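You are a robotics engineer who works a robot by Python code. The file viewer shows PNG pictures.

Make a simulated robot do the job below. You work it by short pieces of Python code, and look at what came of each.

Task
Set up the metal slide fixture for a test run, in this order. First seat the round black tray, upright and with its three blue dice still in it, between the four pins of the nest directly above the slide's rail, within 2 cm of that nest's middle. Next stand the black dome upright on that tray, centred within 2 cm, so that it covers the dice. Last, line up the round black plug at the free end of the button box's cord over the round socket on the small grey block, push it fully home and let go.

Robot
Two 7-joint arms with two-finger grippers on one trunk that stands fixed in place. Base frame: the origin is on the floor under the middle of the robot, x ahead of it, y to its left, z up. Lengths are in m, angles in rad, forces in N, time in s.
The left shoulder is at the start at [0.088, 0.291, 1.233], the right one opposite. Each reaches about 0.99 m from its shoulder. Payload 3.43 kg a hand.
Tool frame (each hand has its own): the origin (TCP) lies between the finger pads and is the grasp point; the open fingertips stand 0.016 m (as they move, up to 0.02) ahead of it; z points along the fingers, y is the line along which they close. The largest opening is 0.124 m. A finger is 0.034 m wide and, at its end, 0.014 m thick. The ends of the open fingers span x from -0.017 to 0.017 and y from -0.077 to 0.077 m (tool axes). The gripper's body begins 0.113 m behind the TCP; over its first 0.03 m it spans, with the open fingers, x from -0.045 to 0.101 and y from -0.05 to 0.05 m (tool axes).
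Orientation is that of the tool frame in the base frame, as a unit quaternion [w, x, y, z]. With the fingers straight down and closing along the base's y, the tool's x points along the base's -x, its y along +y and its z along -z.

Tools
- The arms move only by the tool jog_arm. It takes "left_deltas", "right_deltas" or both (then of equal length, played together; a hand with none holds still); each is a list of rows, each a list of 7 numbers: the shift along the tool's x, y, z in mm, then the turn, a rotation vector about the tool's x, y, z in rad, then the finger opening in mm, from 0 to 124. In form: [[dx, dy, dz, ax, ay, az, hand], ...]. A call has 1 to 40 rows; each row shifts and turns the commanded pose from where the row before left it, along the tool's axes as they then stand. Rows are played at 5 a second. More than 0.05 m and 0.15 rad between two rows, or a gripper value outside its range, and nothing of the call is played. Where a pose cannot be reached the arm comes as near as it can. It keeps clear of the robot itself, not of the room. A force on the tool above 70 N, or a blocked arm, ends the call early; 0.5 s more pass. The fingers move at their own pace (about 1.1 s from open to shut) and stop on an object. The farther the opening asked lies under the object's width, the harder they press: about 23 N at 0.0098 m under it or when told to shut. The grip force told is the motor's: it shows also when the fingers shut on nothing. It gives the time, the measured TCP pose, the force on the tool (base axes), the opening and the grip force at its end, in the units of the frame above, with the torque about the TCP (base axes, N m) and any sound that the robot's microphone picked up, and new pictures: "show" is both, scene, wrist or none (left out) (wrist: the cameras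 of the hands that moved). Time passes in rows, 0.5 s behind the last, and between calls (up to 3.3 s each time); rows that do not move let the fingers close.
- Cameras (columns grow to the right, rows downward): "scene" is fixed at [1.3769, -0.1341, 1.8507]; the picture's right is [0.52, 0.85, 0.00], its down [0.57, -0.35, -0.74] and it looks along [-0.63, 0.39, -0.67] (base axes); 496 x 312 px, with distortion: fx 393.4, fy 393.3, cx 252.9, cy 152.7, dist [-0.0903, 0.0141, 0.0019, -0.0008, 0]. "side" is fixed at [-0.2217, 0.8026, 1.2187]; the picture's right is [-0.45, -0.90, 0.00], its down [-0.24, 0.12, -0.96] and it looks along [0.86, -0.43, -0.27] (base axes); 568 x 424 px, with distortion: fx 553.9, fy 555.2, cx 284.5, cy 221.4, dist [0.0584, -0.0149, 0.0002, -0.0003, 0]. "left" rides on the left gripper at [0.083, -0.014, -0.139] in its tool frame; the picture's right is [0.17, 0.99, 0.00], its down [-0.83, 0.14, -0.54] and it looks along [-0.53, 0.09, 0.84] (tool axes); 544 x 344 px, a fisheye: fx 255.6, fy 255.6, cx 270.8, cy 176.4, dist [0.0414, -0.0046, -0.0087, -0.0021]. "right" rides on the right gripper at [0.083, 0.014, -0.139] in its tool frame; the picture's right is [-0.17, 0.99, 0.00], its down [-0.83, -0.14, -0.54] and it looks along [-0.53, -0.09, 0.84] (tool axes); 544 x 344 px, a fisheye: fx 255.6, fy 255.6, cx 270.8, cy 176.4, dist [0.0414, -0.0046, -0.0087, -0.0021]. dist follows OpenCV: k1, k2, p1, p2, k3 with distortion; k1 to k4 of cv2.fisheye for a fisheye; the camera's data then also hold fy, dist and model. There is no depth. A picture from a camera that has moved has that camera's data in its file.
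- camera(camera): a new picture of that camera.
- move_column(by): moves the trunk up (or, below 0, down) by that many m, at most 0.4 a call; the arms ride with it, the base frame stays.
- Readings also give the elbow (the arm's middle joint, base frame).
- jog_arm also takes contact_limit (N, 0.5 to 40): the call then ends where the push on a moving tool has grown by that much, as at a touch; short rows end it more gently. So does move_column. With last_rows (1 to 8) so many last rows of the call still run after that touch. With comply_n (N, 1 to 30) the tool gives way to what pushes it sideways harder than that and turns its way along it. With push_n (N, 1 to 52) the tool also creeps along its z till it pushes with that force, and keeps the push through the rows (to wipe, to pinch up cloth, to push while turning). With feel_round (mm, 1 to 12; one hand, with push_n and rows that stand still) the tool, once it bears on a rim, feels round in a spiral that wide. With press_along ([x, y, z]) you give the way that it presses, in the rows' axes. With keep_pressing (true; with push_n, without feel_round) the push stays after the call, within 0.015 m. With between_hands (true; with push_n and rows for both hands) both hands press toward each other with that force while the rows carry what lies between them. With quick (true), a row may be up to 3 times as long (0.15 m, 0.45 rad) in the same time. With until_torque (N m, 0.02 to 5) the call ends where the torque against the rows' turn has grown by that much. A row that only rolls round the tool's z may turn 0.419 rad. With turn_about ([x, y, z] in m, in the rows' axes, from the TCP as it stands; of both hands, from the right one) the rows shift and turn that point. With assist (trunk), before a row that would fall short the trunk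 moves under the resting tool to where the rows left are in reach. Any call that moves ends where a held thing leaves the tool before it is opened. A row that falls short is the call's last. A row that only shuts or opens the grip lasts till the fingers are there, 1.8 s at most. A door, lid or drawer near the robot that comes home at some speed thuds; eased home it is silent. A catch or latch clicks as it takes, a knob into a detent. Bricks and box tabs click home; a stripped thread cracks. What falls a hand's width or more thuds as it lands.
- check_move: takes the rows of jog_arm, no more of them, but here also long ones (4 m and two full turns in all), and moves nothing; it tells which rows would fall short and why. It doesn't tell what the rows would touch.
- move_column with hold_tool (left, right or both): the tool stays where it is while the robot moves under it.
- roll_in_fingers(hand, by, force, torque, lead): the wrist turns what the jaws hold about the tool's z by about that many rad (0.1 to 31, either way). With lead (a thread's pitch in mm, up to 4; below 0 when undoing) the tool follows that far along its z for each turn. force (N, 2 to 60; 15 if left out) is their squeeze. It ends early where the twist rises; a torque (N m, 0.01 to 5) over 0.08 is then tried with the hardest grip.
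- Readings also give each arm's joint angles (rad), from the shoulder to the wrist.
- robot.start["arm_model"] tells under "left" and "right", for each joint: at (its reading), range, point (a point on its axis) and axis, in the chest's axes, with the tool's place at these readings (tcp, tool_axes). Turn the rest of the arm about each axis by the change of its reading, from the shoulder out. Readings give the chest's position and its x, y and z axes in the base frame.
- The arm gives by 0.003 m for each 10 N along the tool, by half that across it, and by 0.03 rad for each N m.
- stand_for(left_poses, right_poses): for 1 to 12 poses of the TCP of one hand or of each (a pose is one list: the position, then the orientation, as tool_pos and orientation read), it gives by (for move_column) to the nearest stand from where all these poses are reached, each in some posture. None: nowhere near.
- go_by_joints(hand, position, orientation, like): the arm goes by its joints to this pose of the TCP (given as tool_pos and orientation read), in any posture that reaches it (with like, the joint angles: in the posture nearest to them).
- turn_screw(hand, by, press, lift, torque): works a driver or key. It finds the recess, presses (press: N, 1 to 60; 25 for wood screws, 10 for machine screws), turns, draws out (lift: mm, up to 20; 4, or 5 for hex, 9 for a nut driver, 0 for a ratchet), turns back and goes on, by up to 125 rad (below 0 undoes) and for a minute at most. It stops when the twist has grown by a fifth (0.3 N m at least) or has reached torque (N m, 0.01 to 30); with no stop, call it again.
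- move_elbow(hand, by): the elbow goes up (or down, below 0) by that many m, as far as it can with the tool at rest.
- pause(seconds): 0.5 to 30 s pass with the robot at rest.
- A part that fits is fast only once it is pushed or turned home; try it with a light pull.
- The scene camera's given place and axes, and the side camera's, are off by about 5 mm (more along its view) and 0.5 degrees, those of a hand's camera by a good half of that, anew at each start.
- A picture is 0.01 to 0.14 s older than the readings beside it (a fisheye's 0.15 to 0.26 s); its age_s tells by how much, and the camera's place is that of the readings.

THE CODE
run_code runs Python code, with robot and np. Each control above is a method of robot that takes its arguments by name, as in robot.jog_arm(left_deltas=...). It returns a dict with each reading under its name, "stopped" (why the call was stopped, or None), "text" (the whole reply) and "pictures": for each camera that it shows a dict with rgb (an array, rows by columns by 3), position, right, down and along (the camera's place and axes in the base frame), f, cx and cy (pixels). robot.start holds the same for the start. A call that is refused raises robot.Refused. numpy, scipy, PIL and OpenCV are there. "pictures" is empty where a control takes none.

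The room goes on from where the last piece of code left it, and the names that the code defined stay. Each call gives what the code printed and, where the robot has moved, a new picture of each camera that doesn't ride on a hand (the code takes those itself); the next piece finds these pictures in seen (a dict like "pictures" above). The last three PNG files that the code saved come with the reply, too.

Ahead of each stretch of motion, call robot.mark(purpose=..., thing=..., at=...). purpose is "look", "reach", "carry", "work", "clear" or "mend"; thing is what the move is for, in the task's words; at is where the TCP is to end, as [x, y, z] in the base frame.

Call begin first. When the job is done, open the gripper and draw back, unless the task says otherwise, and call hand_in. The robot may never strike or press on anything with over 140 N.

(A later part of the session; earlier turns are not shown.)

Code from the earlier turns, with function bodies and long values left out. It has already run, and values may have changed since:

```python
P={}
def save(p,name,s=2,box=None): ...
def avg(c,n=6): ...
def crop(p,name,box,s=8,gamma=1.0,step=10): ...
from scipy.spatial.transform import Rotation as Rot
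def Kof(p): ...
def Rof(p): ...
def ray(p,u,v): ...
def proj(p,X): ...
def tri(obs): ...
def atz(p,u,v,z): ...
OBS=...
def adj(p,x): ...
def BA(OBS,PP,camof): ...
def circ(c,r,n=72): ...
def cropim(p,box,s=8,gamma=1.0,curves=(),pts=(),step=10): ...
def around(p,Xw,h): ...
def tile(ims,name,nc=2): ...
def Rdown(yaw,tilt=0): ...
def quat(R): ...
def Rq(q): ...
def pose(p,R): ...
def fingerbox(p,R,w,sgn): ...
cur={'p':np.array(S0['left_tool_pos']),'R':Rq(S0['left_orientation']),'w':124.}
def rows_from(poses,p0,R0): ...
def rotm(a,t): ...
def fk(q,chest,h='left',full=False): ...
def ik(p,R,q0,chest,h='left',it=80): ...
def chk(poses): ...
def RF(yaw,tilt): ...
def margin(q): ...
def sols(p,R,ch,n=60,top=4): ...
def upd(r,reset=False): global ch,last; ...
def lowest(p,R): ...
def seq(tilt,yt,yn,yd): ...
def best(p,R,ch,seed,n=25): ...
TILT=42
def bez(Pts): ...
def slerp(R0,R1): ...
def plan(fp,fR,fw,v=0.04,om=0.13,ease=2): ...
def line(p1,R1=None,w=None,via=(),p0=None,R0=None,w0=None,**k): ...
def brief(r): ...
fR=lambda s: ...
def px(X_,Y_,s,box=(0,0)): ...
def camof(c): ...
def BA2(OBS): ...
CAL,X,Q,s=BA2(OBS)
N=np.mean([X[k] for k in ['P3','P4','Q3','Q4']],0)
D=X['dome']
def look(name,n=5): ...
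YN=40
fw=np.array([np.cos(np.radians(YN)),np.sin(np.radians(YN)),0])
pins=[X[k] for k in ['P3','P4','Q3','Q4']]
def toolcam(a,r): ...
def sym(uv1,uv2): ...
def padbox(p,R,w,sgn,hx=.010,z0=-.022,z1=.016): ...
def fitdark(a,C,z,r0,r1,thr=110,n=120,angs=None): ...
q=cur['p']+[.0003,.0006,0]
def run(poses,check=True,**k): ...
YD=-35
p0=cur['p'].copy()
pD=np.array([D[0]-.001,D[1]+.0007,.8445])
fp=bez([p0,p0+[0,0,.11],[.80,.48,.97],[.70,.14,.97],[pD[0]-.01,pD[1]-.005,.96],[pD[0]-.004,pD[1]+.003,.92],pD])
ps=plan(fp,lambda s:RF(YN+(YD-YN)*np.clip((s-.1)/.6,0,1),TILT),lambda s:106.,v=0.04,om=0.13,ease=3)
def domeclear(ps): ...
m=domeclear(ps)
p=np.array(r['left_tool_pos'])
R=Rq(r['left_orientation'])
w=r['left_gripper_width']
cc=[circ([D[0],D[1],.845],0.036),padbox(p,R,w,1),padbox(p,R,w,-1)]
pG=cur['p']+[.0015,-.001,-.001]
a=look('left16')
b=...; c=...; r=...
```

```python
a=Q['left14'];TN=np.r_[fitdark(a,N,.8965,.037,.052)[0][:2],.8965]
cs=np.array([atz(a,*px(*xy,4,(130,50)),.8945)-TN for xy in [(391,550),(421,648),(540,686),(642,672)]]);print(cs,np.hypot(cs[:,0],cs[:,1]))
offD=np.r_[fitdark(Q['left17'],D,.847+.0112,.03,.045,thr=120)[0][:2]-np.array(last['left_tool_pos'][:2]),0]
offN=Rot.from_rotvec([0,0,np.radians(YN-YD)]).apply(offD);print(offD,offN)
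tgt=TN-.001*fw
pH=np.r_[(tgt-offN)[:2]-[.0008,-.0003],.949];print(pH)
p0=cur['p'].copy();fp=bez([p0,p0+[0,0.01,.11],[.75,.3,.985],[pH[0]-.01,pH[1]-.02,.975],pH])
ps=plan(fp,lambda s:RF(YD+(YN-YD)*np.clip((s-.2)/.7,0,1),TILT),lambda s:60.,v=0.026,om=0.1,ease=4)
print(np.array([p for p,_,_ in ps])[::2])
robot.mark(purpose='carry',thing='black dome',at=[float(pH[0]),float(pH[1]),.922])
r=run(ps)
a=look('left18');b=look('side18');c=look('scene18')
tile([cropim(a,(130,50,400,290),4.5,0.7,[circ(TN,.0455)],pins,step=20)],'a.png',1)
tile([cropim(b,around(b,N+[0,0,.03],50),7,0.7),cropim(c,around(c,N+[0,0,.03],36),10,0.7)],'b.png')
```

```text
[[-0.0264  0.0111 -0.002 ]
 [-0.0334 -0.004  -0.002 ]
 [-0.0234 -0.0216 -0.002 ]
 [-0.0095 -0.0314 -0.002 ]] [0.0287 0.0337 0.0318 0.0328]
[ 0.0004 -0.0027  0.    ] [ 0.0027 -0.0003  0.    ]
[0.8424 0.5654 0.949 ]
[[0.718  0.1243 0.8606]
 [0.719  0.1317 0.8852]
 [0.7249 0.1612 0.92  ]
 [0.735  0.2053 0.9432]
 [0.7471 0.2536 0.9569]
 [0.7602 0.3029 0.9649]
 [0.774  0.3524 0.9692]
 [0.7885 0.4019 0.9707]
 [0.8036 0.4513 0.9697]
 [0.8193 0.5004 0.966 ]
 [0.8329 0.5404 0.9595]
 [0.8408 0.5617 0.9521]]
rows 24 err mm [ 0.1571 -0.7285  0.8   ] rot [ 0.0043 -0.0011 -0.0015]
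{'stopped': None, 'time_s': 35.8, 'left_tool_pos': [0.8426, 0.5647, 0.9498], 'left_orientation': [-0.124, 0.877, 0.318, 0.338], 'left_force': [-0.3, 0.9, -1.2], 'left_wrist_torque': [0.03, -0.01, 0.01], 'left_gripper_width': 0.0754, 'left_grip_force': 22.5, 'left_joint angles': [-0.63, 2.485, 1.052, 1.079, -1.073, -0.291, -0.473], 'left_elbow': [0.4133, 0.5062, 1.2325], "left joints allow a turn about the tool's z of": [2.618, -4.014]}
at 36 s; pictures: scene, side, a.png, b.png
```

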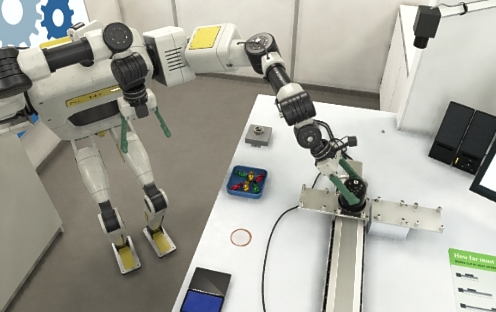

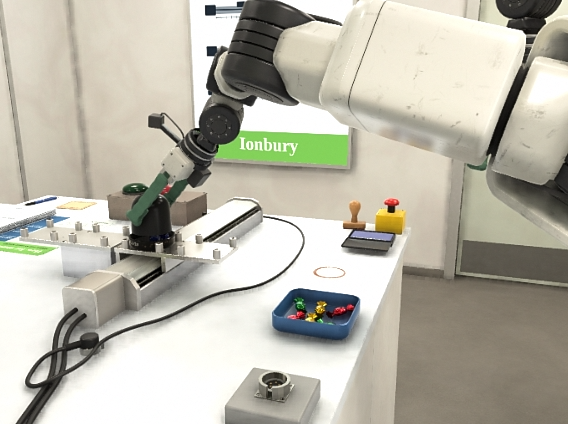

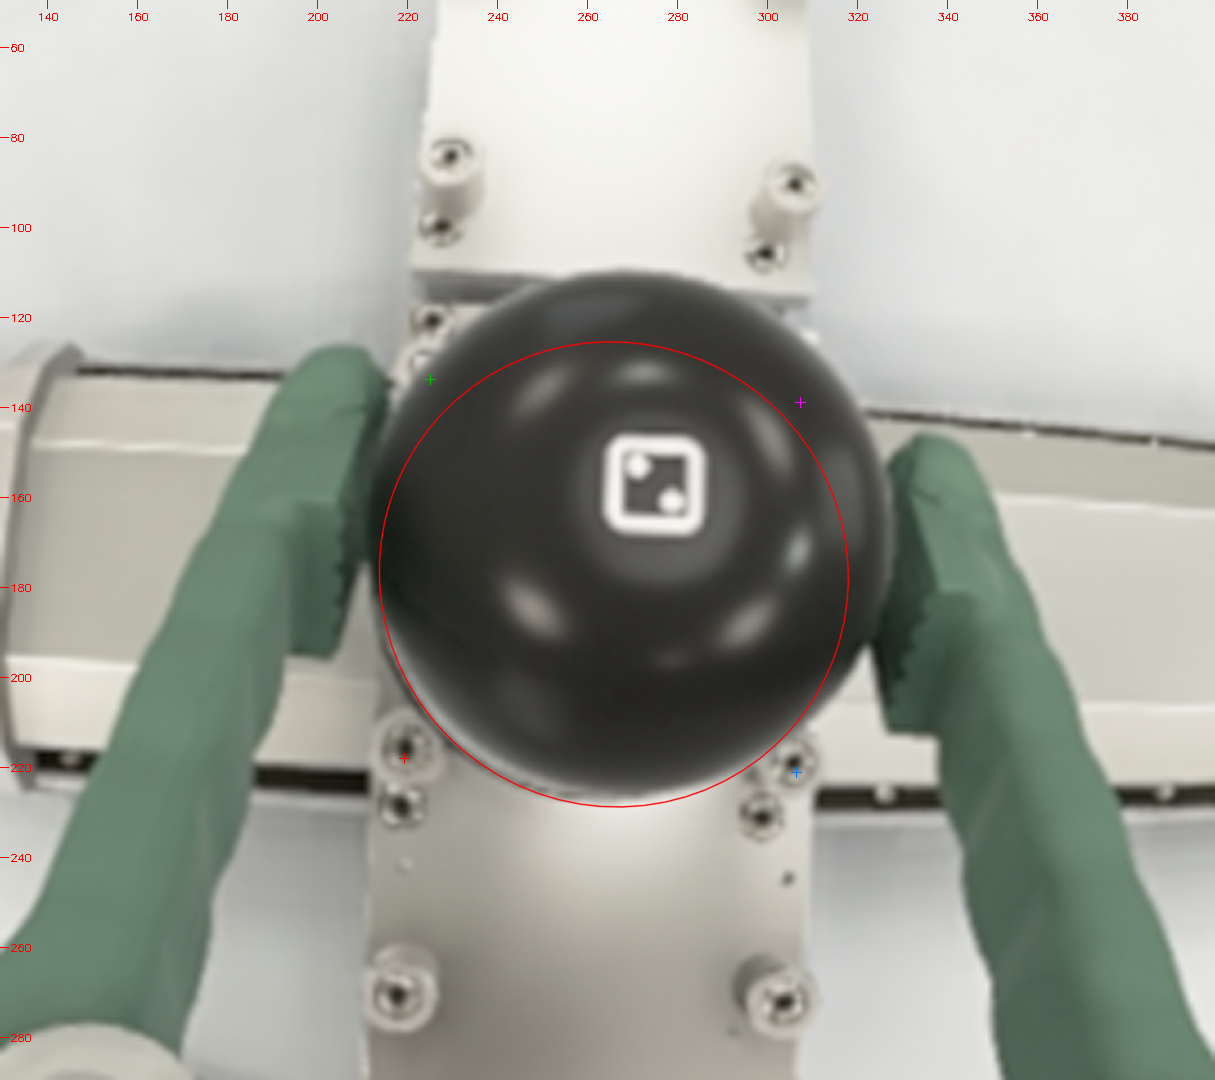

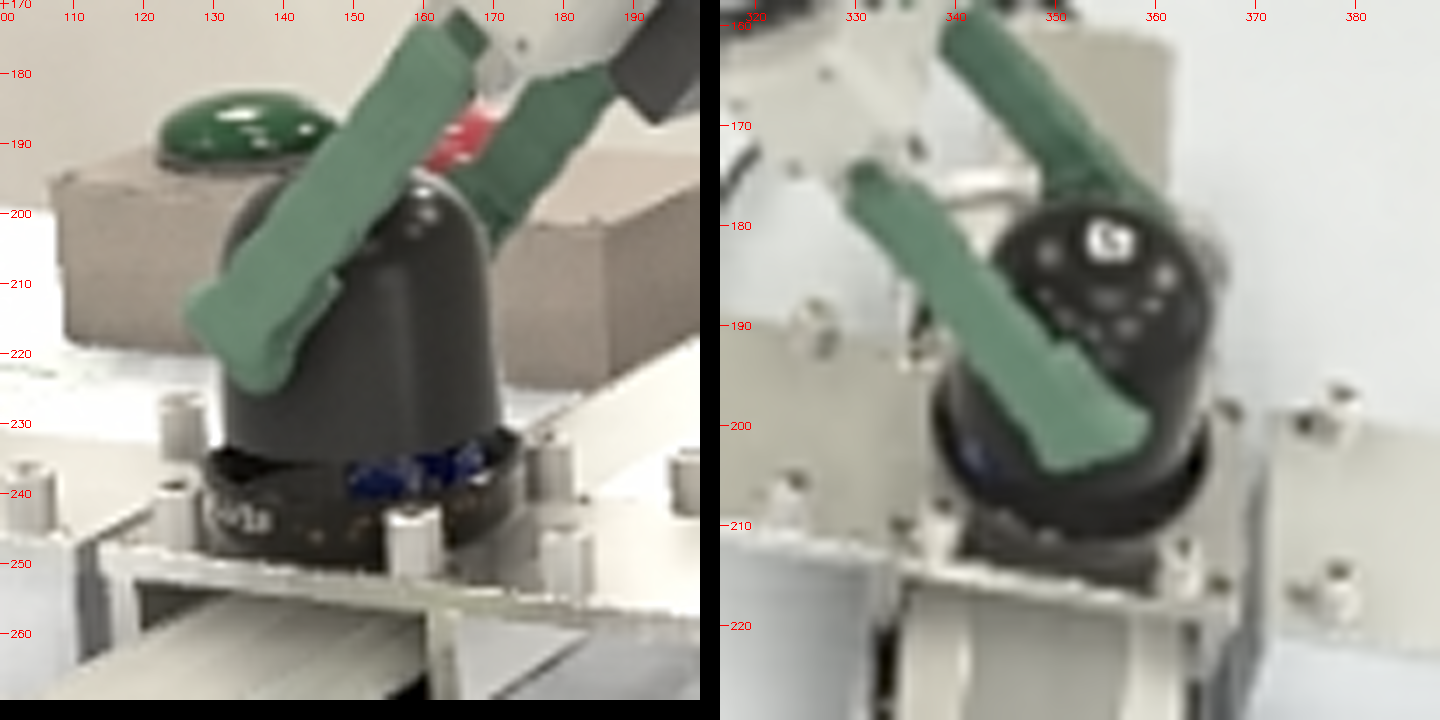

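```python
p14=dict(P5=(382,32),Q5=(767,67),P4=(354,264),Q4=(776,296),P3=(322,707),Q3=(777,720))
p18=dict(P5=(450,156),Q5=(795,184),P3=(405,748),Q3=(794,763),P2=(398,996),Q2=(785,1002))
for k,v in p14.items(): OBS[k]['left14']=px(*v,4,(130,50))
for k,v in p18.items(): OBS[k]['left18']=px(*v,4.5,(130,50))
dd=np.array([atz(Q['left18'],*OBS[k]['left18'],.8935)-atz(Q['left14'],*OBS[k]['left14'],.8935) for k in('P5','Q5','P3','Q3')]);print(dd)
zc=.847+last['left_tool_pos'][2]-.8448
dc=fitdark(Q['left18'],TN,zc,.03,.045,thr=120);print('tray',TN+dd.mean(0),'dome',dc,'top',atz(Q['left18'],*px(654,484,4.5,(130,50)),zc+.0306))
Ts=fitdark(Q['scene15'],N,.8965,.036,.056,angs=np.radians(np.linspace(55,235,50)));print('tray scene',Ts)
print('dome top scene+hand',tri([(Q['scene18'],355.4,181.6),(Q['left18'],*px(654,484,4.5,(130,50)))]),atz(Q['scene18'],355.4,181.6,zc+.0306))
C0=Ts[0][:2];zb=zc-.0445
cc=[circ([*C0,.8965],.0445),circ([*C0,zb],.0385)]
tile([cropim(b,around(b,N+[0,0,.01],30),12,0.5,cc),cropim(c,around(c,N+[0,0,.03],24),15,0.5,cc,[[*C0,zc+.0306]])],'b.png')
```

```text
[[-0.0024  0.0006  0.    ]
 [-0.0033  0.0011  0.    ]
 [-0.0011  0.002   0.    ]
 [-0.0022  0.0024  0.    ]]
tray [0.8445 0.567  0.8965] dome (array([0.8428, 0.5654, 0.0386]), 85, np.float64(0.00029640583643902874)) top [0.8409 0.5648 0.9826]
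tray scene (array([0.8443, 0.5664, 0.0455]), 50, np.float64(0.00028294224523282147))
dome top scene+hand (array([0.8412, 0.565 , 0.9821]), [0.2, 0.2]) [0.8416 0.5649 0.9826]
at 36 s; pictures: b.png
```

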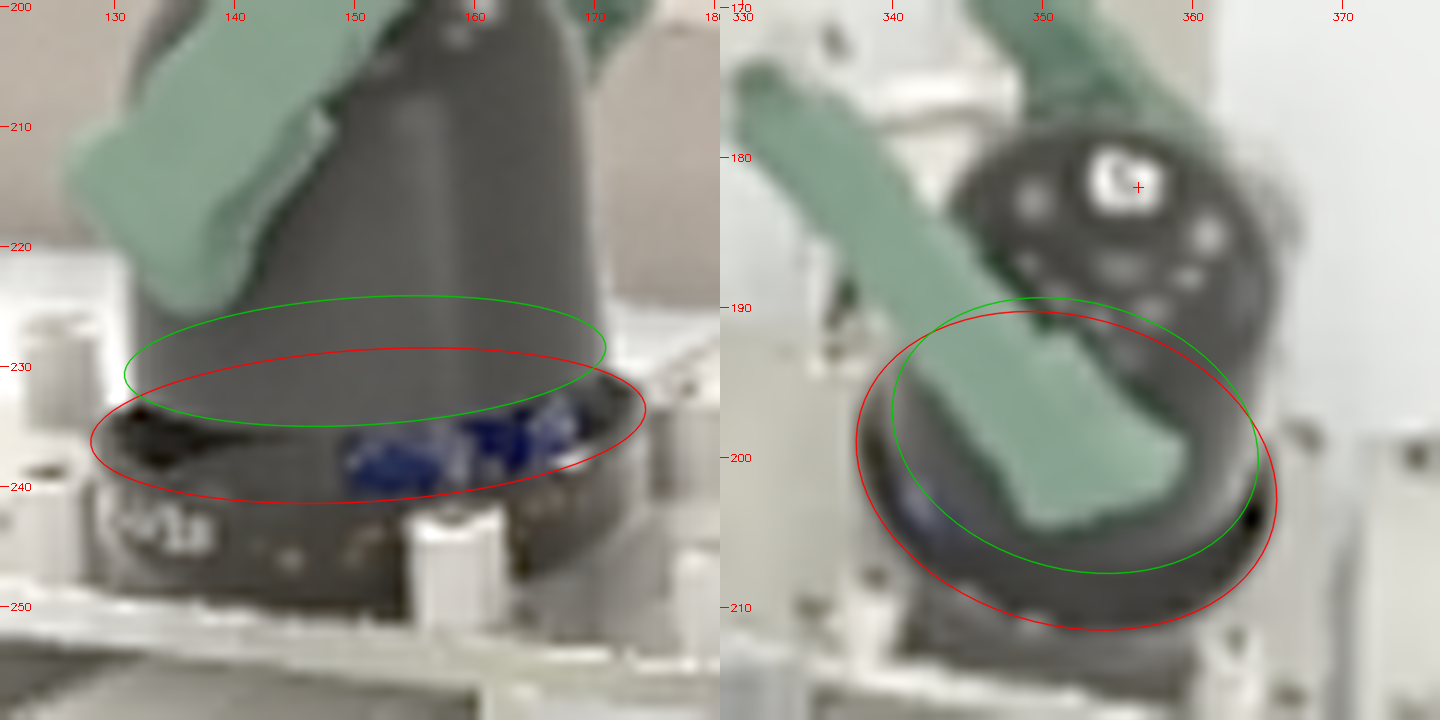

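```python
q=cur['p']+[.0002,.0002,0]
ps=[(np.array([q[0],q[1],z]),cur['R'],60.) for z in (.945,.940,.936,.932,.928,.925,.9225,.9205,.919,.9175)]
r=run(ps,contact_limit=3)
a=look('left19');b=look('side19');c=look('scene19')
tile([cropim(a,(130,50,400,290),3.5,0.6,step=20)],'a.png',1)
tile([cropim(b,around(b,N+[0,0,.02],36),10,0.5),cropim(c,around(c,N+[0,0,.03],24),15,0.5)],'b.png')
```

```text
rows 10 err mm [ 2.5571 -1.3285  0.    ] rot [ 0.0045 -0.0038  0.0007]
{'stopped': "stopped in row 7 (left hand): the force on the tool changed by as much as was asked; the commanded pose now lies on the row's line, as far along as the tool got", 'time_s': 37.8, 'left_tool_pos': [0.8452, 0.5643, 0.9273], 'left_orientation': [-0.124, 0.876, 0.319, 0.339], 'left_force': [0.4, 0.5, 1.4], 'left_wrist_torque': [0.0, -0.02, -0.04], 'left_gripper_width': 0.0754, 'left_grip_force': 23.2, 'left_joint angles': [-0.661, 2.489, 1.037, 1.079, -1.037, -0.3, -0.459], 'left_elbow': [0.4181, 0.5035, 1.2219], "left joints allow a turn about the tool's z of": [2.618, -4.014], 'stopped in row 7 (left hand)': "the force on the tool changed by as much as was asked; the commanded pose now lies on the row's line, as far along as the tool got"}
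at 38 s; pictures: scene, side, a.png, b.png
```

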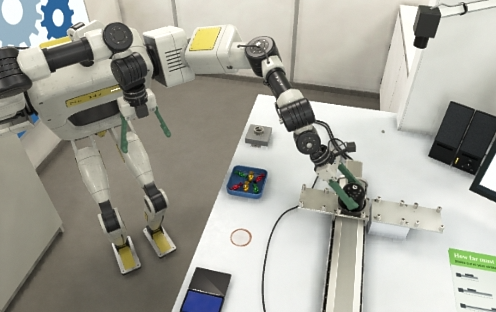

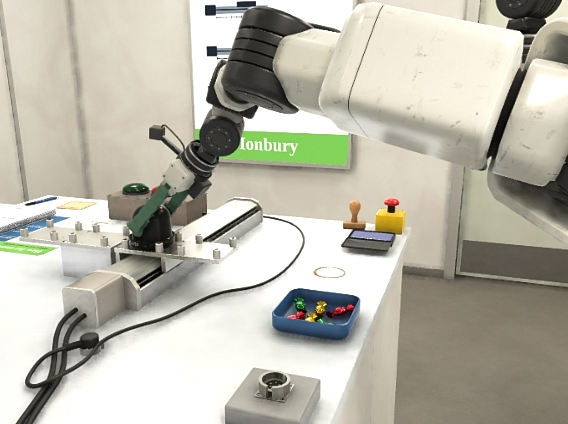

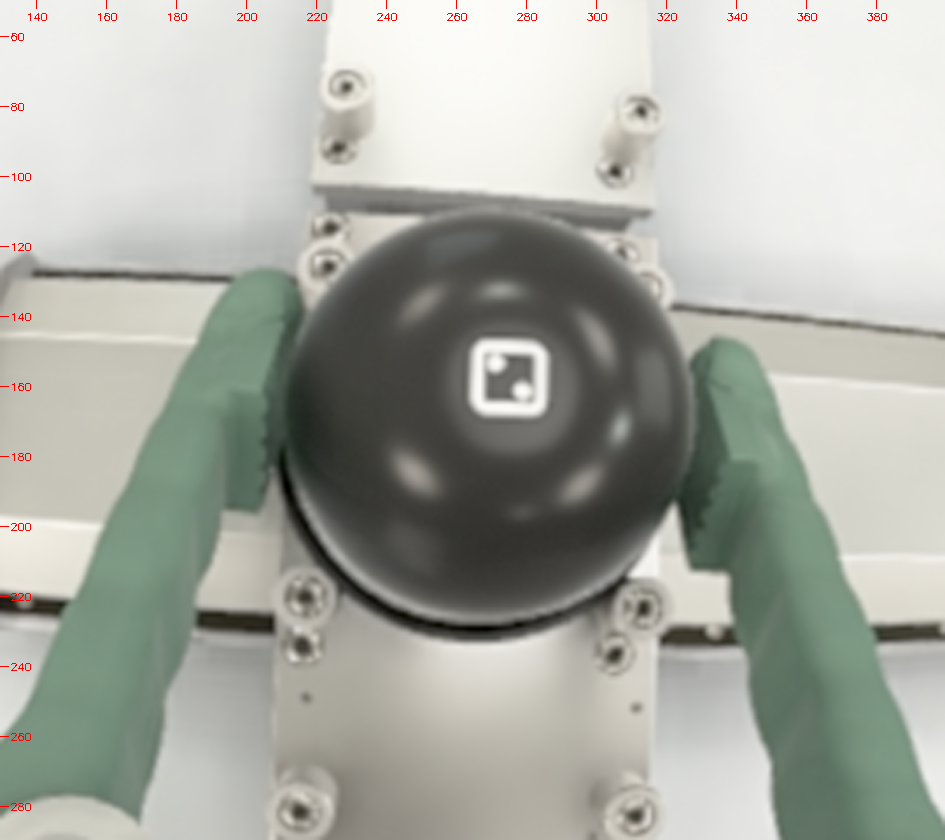

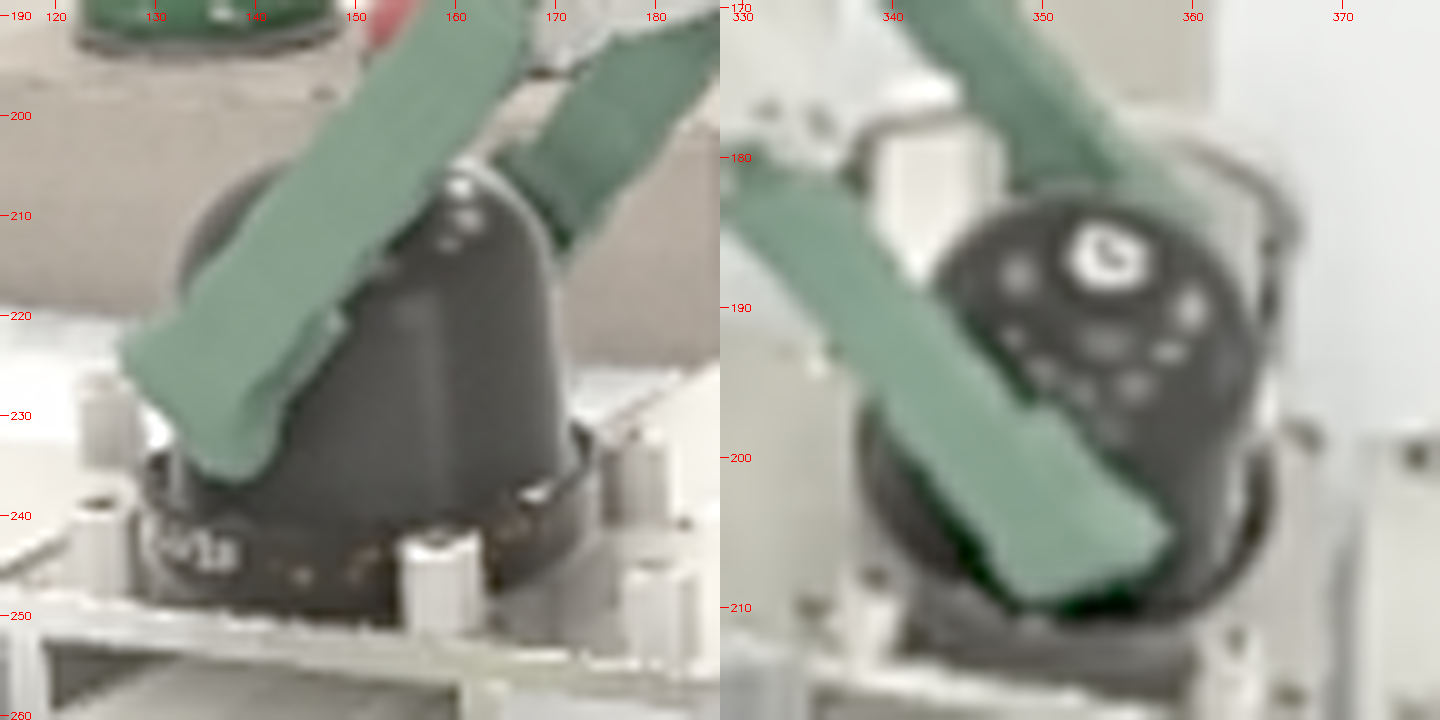

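```python
T0=np.array([.6556,.2620,.8225])
cc=[circ(T0,.0445),circ(T0-[0,0,.012],.0415),circ(T0-[0,0,.018],.0415)]
tile([cropim(Q['side'],(303,262,358,297),14,0.5,cc),cropim(Q['side'],(303,262,358,297),14,0.5)],'a.png')
sd=dict(Q['side']);sd['rgb']=np.mean([Q[k]['rgb'] for k in Q if camof(k)=='side'],0)
sc=dict(Q['scene']);sc['rgb']=np.mean([Q[k]['rgb'] for k in ('scene','scene3','scene5','scene7','scene15','scene17')],0)
tile([cropim(sd,(50,320,115,365),20,0.7,step=5)],'b.png',1)
tile([cropim(sc,(320,134,356,168),20,0.7,step=5),cropim(Q['right1'] if 'right1' in Q else adj(P['right1'],CAL['right']),around(P['right1'],X['plug'],17),20,0.7,step=5)],'c.png')
```

```text
at 38 s; pictures: a.png, b.png, c.png
```

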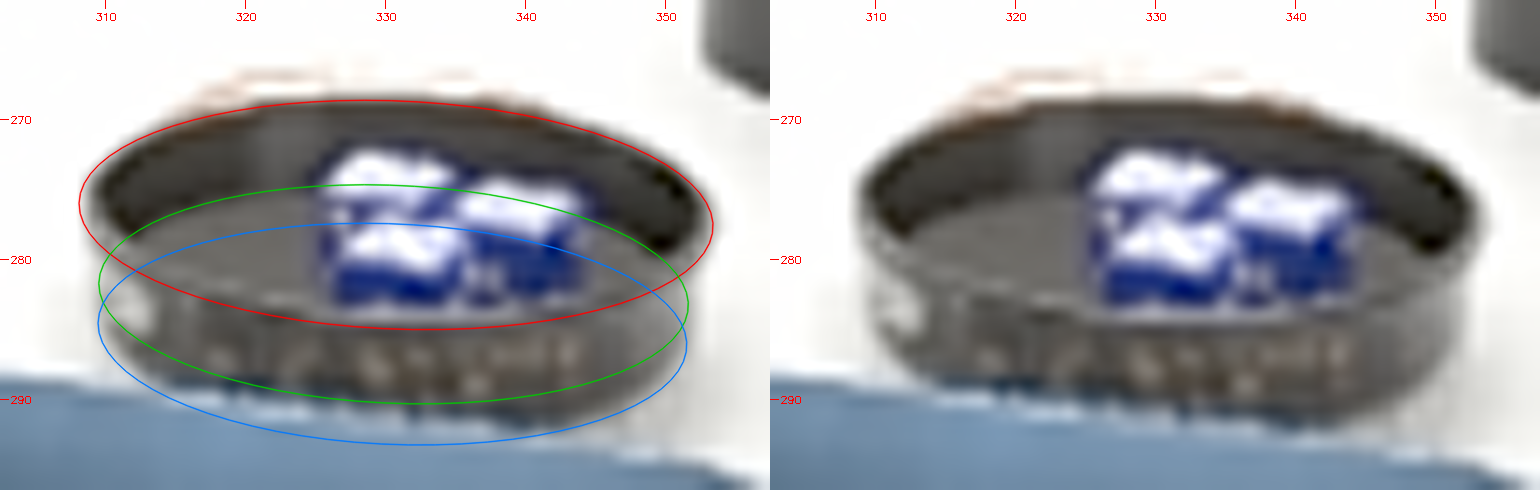

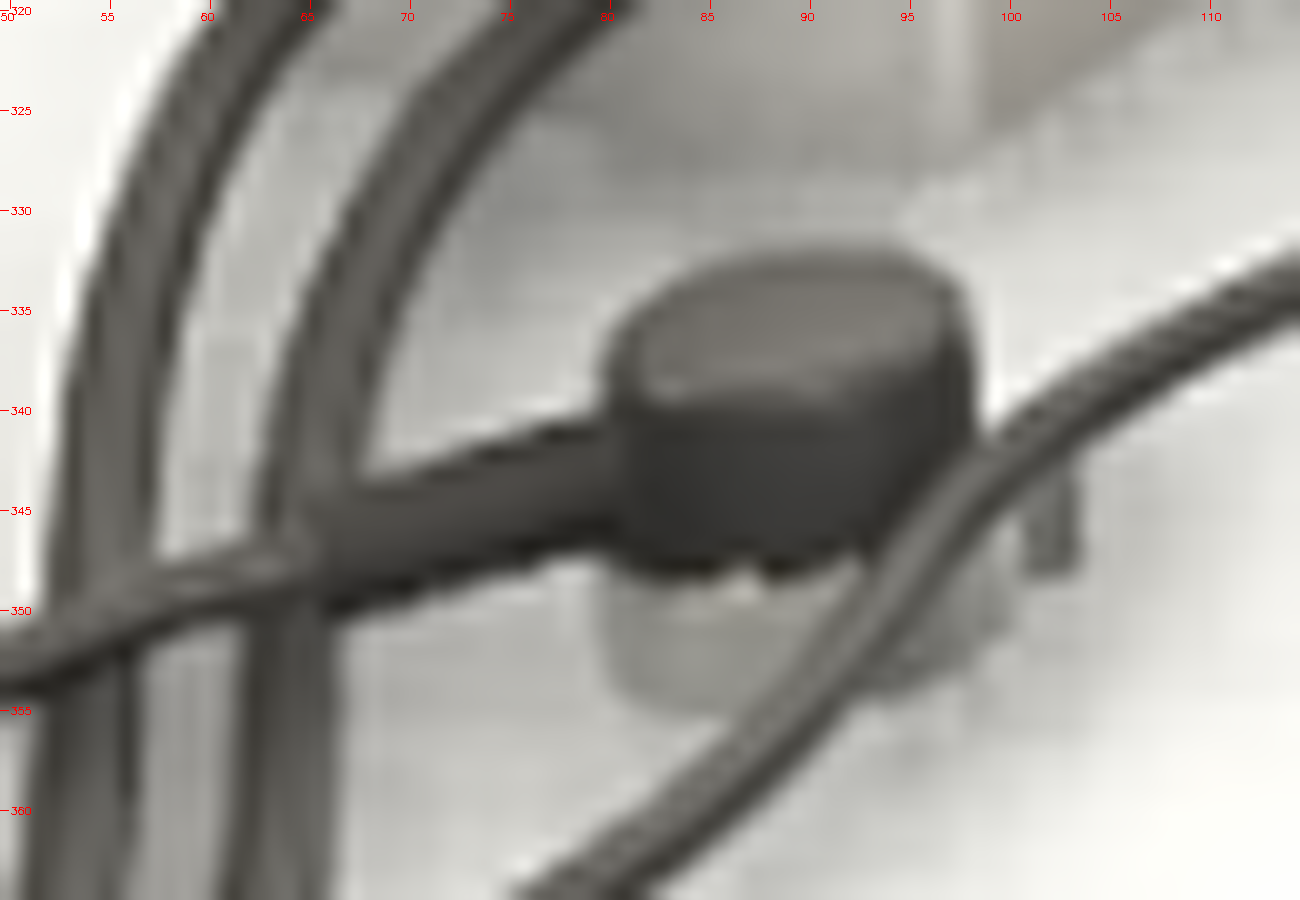

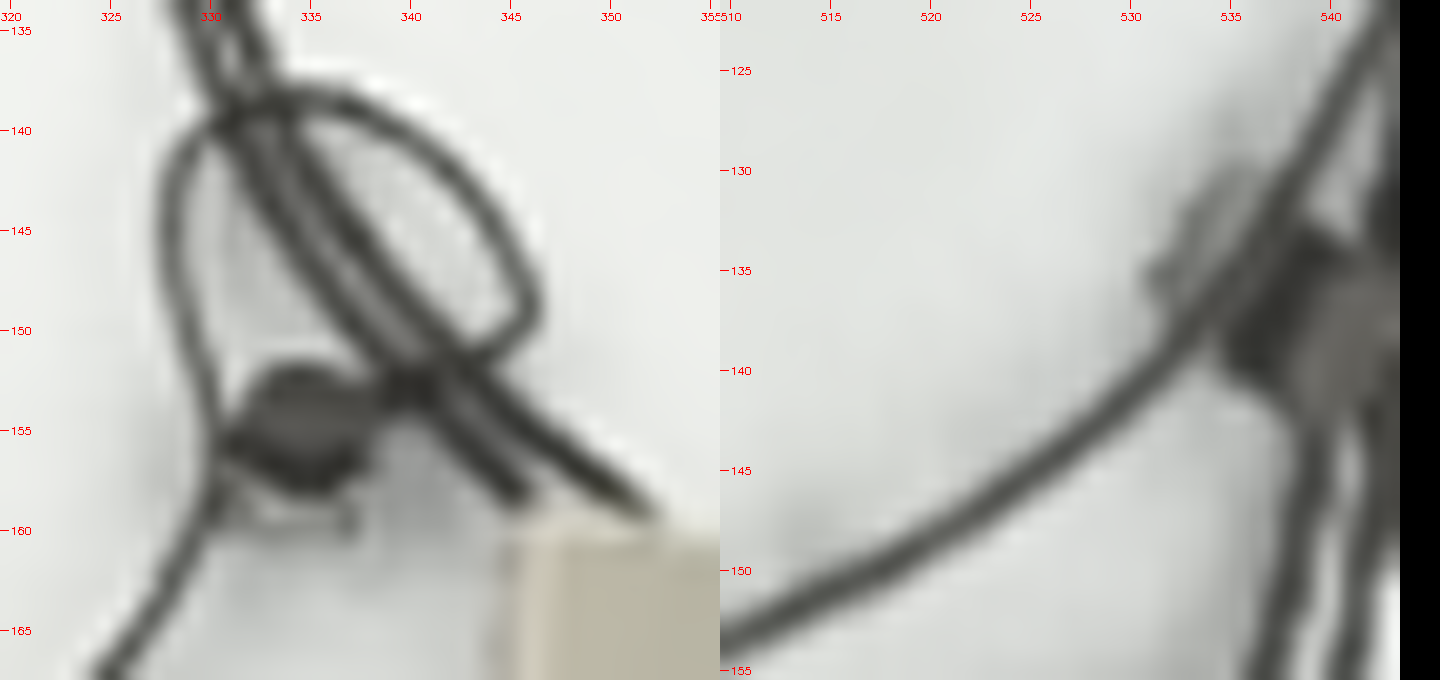

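```python
robot.mark(purpose='clear',thing='black dome',at=[0.82,0.56,0.99])
r=run([(cur['p'],cur['R'],100.)])
a=look('left20')
print('shift',np.abs(a['rgb']-Q['left19']['rgb'])[145:172,262:290].mean())
PL=X['plug']
e=tri([(Q['side'],65.5,347),(Q['scene'],341.5,152.3)]);print(e,np.degrees(np.arctan2(*(e[0]-PL)[1::-1])))
for z in(.816,.819,.822): e=atz(Q['side'],65.5,347,z);print(z,e,np.degrees(np.arctan2(*(e-PL)[1::-1])))
sidec=np.array([(45,383),(65,373),(80,364),(90,354.5),(95,347),(100,341.8),(110,335.5),(130,327),(155,320),(180,310),(210,296)])
def densify(c,n=600):
    t=np.r_[0,np.cumsum(np.linalg.norm(np.diff(c,axis=0),axis=1))];u=np.linspace(0,t[-1],n);return np.c_[np.interp(u,t,c[:,0]),np.interp(u,t,c[:,1])]
sdn=densify(sidec)
for uv in [(328.5,142),(328.2,146),(329,150),(330,154),(330.2,157),(329,160.5),(325,166),(319,174),(314,183)]:
    zs=np.linspace(.8,.85,51);pts=np.array([atz(Q['scene'],*uv,z) for z in zs]);d=np.linalg.norm(proj(Q['side'],pts)[:,None]-sdn[None],axis=2).min(1);print(uv,pts[d.argmin()],pts[d.argmin()]-PL,round(d.min(),2))
tile([cropim(Q['left19'],(190,100,350,245),4,0.6,step=20),cropim(a,(190,100,350,245),4,0.6,step=20)],'a.png')
```

```text
rows 1 err mm [0.7571 0.6715 0.7   ] rot [ 0.0045 -0.0038  0.0007]
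{'stopped': None, 'time_s': 38.5, 'left_tool_pos': [0.8434, 0.5663, 0.928], 'left_orientation': [-0.124, 0.876, 0.319, 0.339], 'left_force': [-0.3, -0.4, 0.0], 'left_mean force': [0.19, -0.15, 0.0], 'left_wrist_torque': [0.02, -0.01, -0.02], 'left_gripper_width': 0.0994, 'left_grip_force': 0.0, 'left_joint angles': [-0.66, 2.485, 1.037, 1.082, -1.037, -0.3, -0.459], 'left_elbow': [0.4172, 0.5036, 1.2212], 'right_mean force': [0.23, 0.22, 0.14], "left joints allow a turn about the tool's z of": [2.618, -4.014]}
shift 58.862698412698414
(array([0.5926, 0.7581, 0.8178]), [1.4, 1.4]) 92.7132632197367
0.816 [0.5944 0.7568 0.816 ] 89.7347147766048
0.819 [0.5883 0.7571 0.819 ] 99.86770783243651
0.822 [0.5822 0.7575 0.822 ] 109.23618889153427
(328.5, 142) [0.5195 0.7543 0.82  ] [-0.0747  0.0313 -0.0064] 0.32
(328.2, 146) [0.5362 0.7392 0.818 ] [-0.0581  0.0162 -0.0084] 0.13
(329, 150) [0.5548 0.7281 0.816 ] [-0.0395  0.0051 -0.0104] 0.08
(330, 154) [0.5765 0.7147 0.818 ] [-0.0178 -0.0083 -0.0084] 0.11
(330.2, 157) [0.5894 0.705  0.817 ] [-0.0049 -0.018  -0.0094] 0.2
(329, 160.5) [0.6022 0.6883 0.817 ] [ 0.0079 -0.0347 -0.0094] 0.14
(325, 166) [0.6176 0.6558 0.817 ] [ 0.0234 -0.0672 -0.0094] 0.22
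(319, 174) [0.6353 0.6134 0.812 ] [ 0.0411 -0.1096 -0.0144] 0.09
(314, 183) [0.6596 0.5712 0.809 ] [ 0.0653 -0.1518 -0.0174] 0.25
at 39 s; pictures: scene, side, a.png
```

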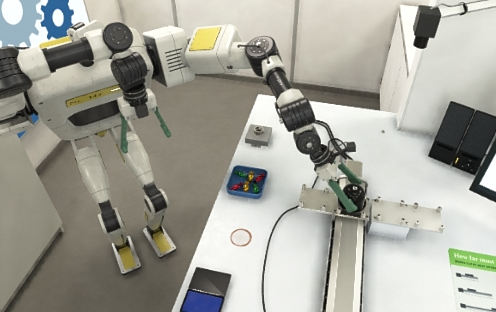

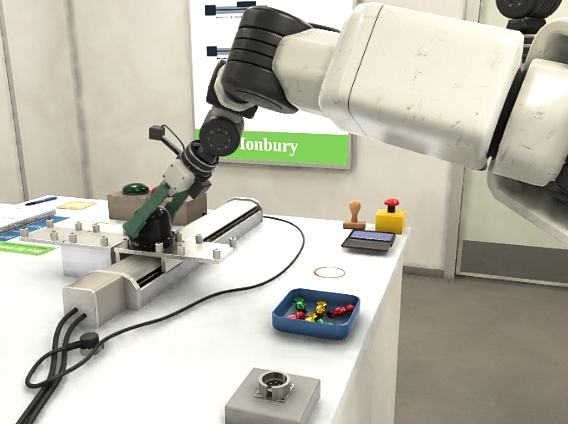

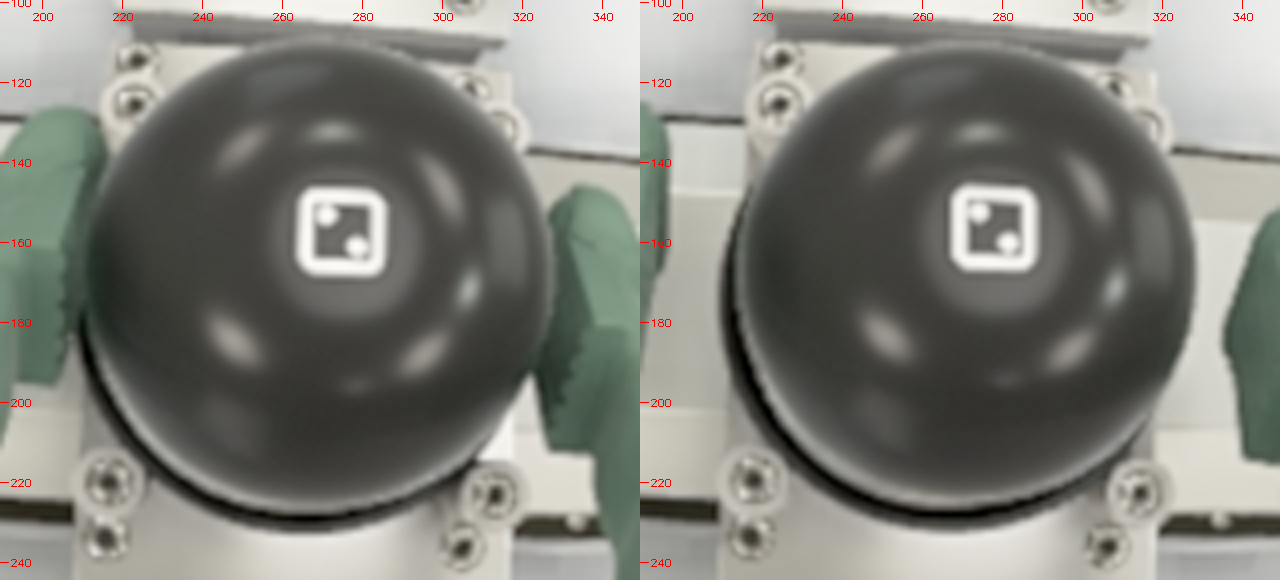

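```python
YP=90
p0=cur['p'].copy();pP=np.array([PL[0],PL[1],.868])
fp=bez([p0,p0-.07*fw+[0,0,.10],[.68,.62,.99],[PL[0],PL[1],.96],pP])
def sm(t): t=np.clip(t,0,1);return t
fRr=lambda s:RF(YN+(YP-YN)*sm((s-.2)/.65),TILT*(1-sm((s-.15)/.6)))
ps=plan(fp,fRr,lambda s:100. if s<.4 else 52.,v=0.036,om=0.13,ease=3)
print(np.array([np.r_[p,w] for p,_,w in ps]))
def domeclear2(ps):
    m=1
    for (pa,Ra,w),(pb,Rb,_) in zip(ps[:-1],ps[1:]):
      for t in np.linspace(0,1,6):
        p=pa+(pb-pa)*t;R=slerp(Ra,Rb)(t)
        for x in(-.017,0,.017):
          for y in(-w/2000-.014,-w/2000,w/2000,w/2000+.014):
            for z in(.016,-.02):
                v=p+R@np.array([x,y,z])-[.8445,.565,.925];v[2]=max(v[2],0);m=min(m,np.linalg.norm(v)-.038)
    return m
print(domeclear2([(p0,cur['R'],100.)]+ps))
SK=X['sock']
print(chk(ps+[([PL[0],PL[1],.83],RF(YP,0),30),([PL[0],PL[1],.89],RF(YP,0),30),([.46,.63,.90],RF(22,0),30),([SK[0],SK[1],.90],RF(-45,0),30),([SK[0],SK[1],.86],RF(-45,0),30)]))
```

```text
[[  0.8387   0.5627   0.9342 100.    ]
 [  0.8293   0.558    0.9476 100.    ]
 [  0.8113   0.5556   0.9654 100.    ]
 [  0.7842   0.5615   0.9805 100.    ]
 [  0.7624   0.5715   0.9862 100.    ]
 [  0.7399   0.5852   0.988  100.    ]
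 [  0.7173   0.6017   0.9863  52.    ]
 [  0.6951   0.62     0.9816  52.    ]
 [  0.6739   0.6392   0.9743  52.    ]
 [  0.6541   0.6583   0.9646  52.    ]
 [  0.6363   0.6764   0.9528  52.    ]
 [  0.6205   0.6932   0.9382  52.    ]
 [  0.6049   0.7107   0.9154  52.    ]
 [  0.5969   0.7198   0.8931  52.    ]
 [  0.5945   0.7227   0.8765  52.    ]
 [  0.5943   0.723    0.868   52.    ]]
0.008689729459772186
every row is in reach
at 39 s; pictures: scene, side
```

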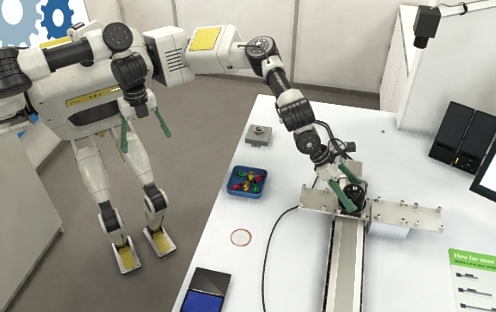

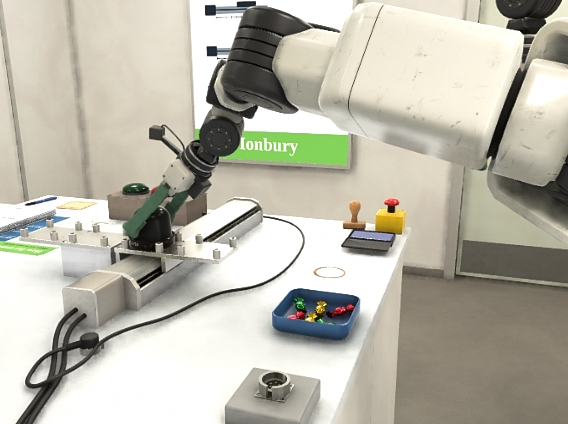

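```python
mc,e=tri([(Q['scene'],345.3,159.8),(Q['side'],95.5,289),(Q['left'],336,220)]);print(mc,e)
assert mc[0]>.65
robot.mark(purpose='reach',thing='round black plug',at=[float(PL[0]),float(PL[1]),0.832])
r=run(ps)
a=look('left21',8);b=look('side21');c=look('scene21')
tile([cropim(a,(0,0,544,344),2.5,0.7,[],[PL],step=50)],'a.png',1)
tile([cropim(a,around(a,PL,55),10,0.6,[],[PL])],'b.png',1)
tile([cropim(b,around(b,N+[0,0,.02],36),10,0.5),cropim(c,around(c,N+[0,0,.03],24),15,0.5)],'c.png')
```

```text
[0.6694 0.7005 0.8694] [0.7, 0.9, 1.1]
rows 16 err mm [ 1.6405  0.2026 -0.4   ] rot [-0.0014  0.0014 -0.0071]
{'stopped': None, 'time_s': 42.1, 'left_tool_pos': [0.5959, 0.7232, 0.8676], 'left_orientation': [0.0, 0.71, 0.705, -0.001], 'left_force': [-0.7, 0.2, -0.5], 'left_wrist_torque': [-0.02, 0.02, -0.01], 'left_gripper_width': 0.0521, 'left_grip_force': 0.1, 'left_joint angles': [-0.461, 2.271, 0.442, 0.904, -1.143, 0.691, 0.002], 'left_elbow': [0.3468, 0.5762, 1.2418], "left joints allow a turn about the tool's z of": [4.014, -3.142]}
at 42 s; pictures: scene, side, a.png, b.png, c.png
```

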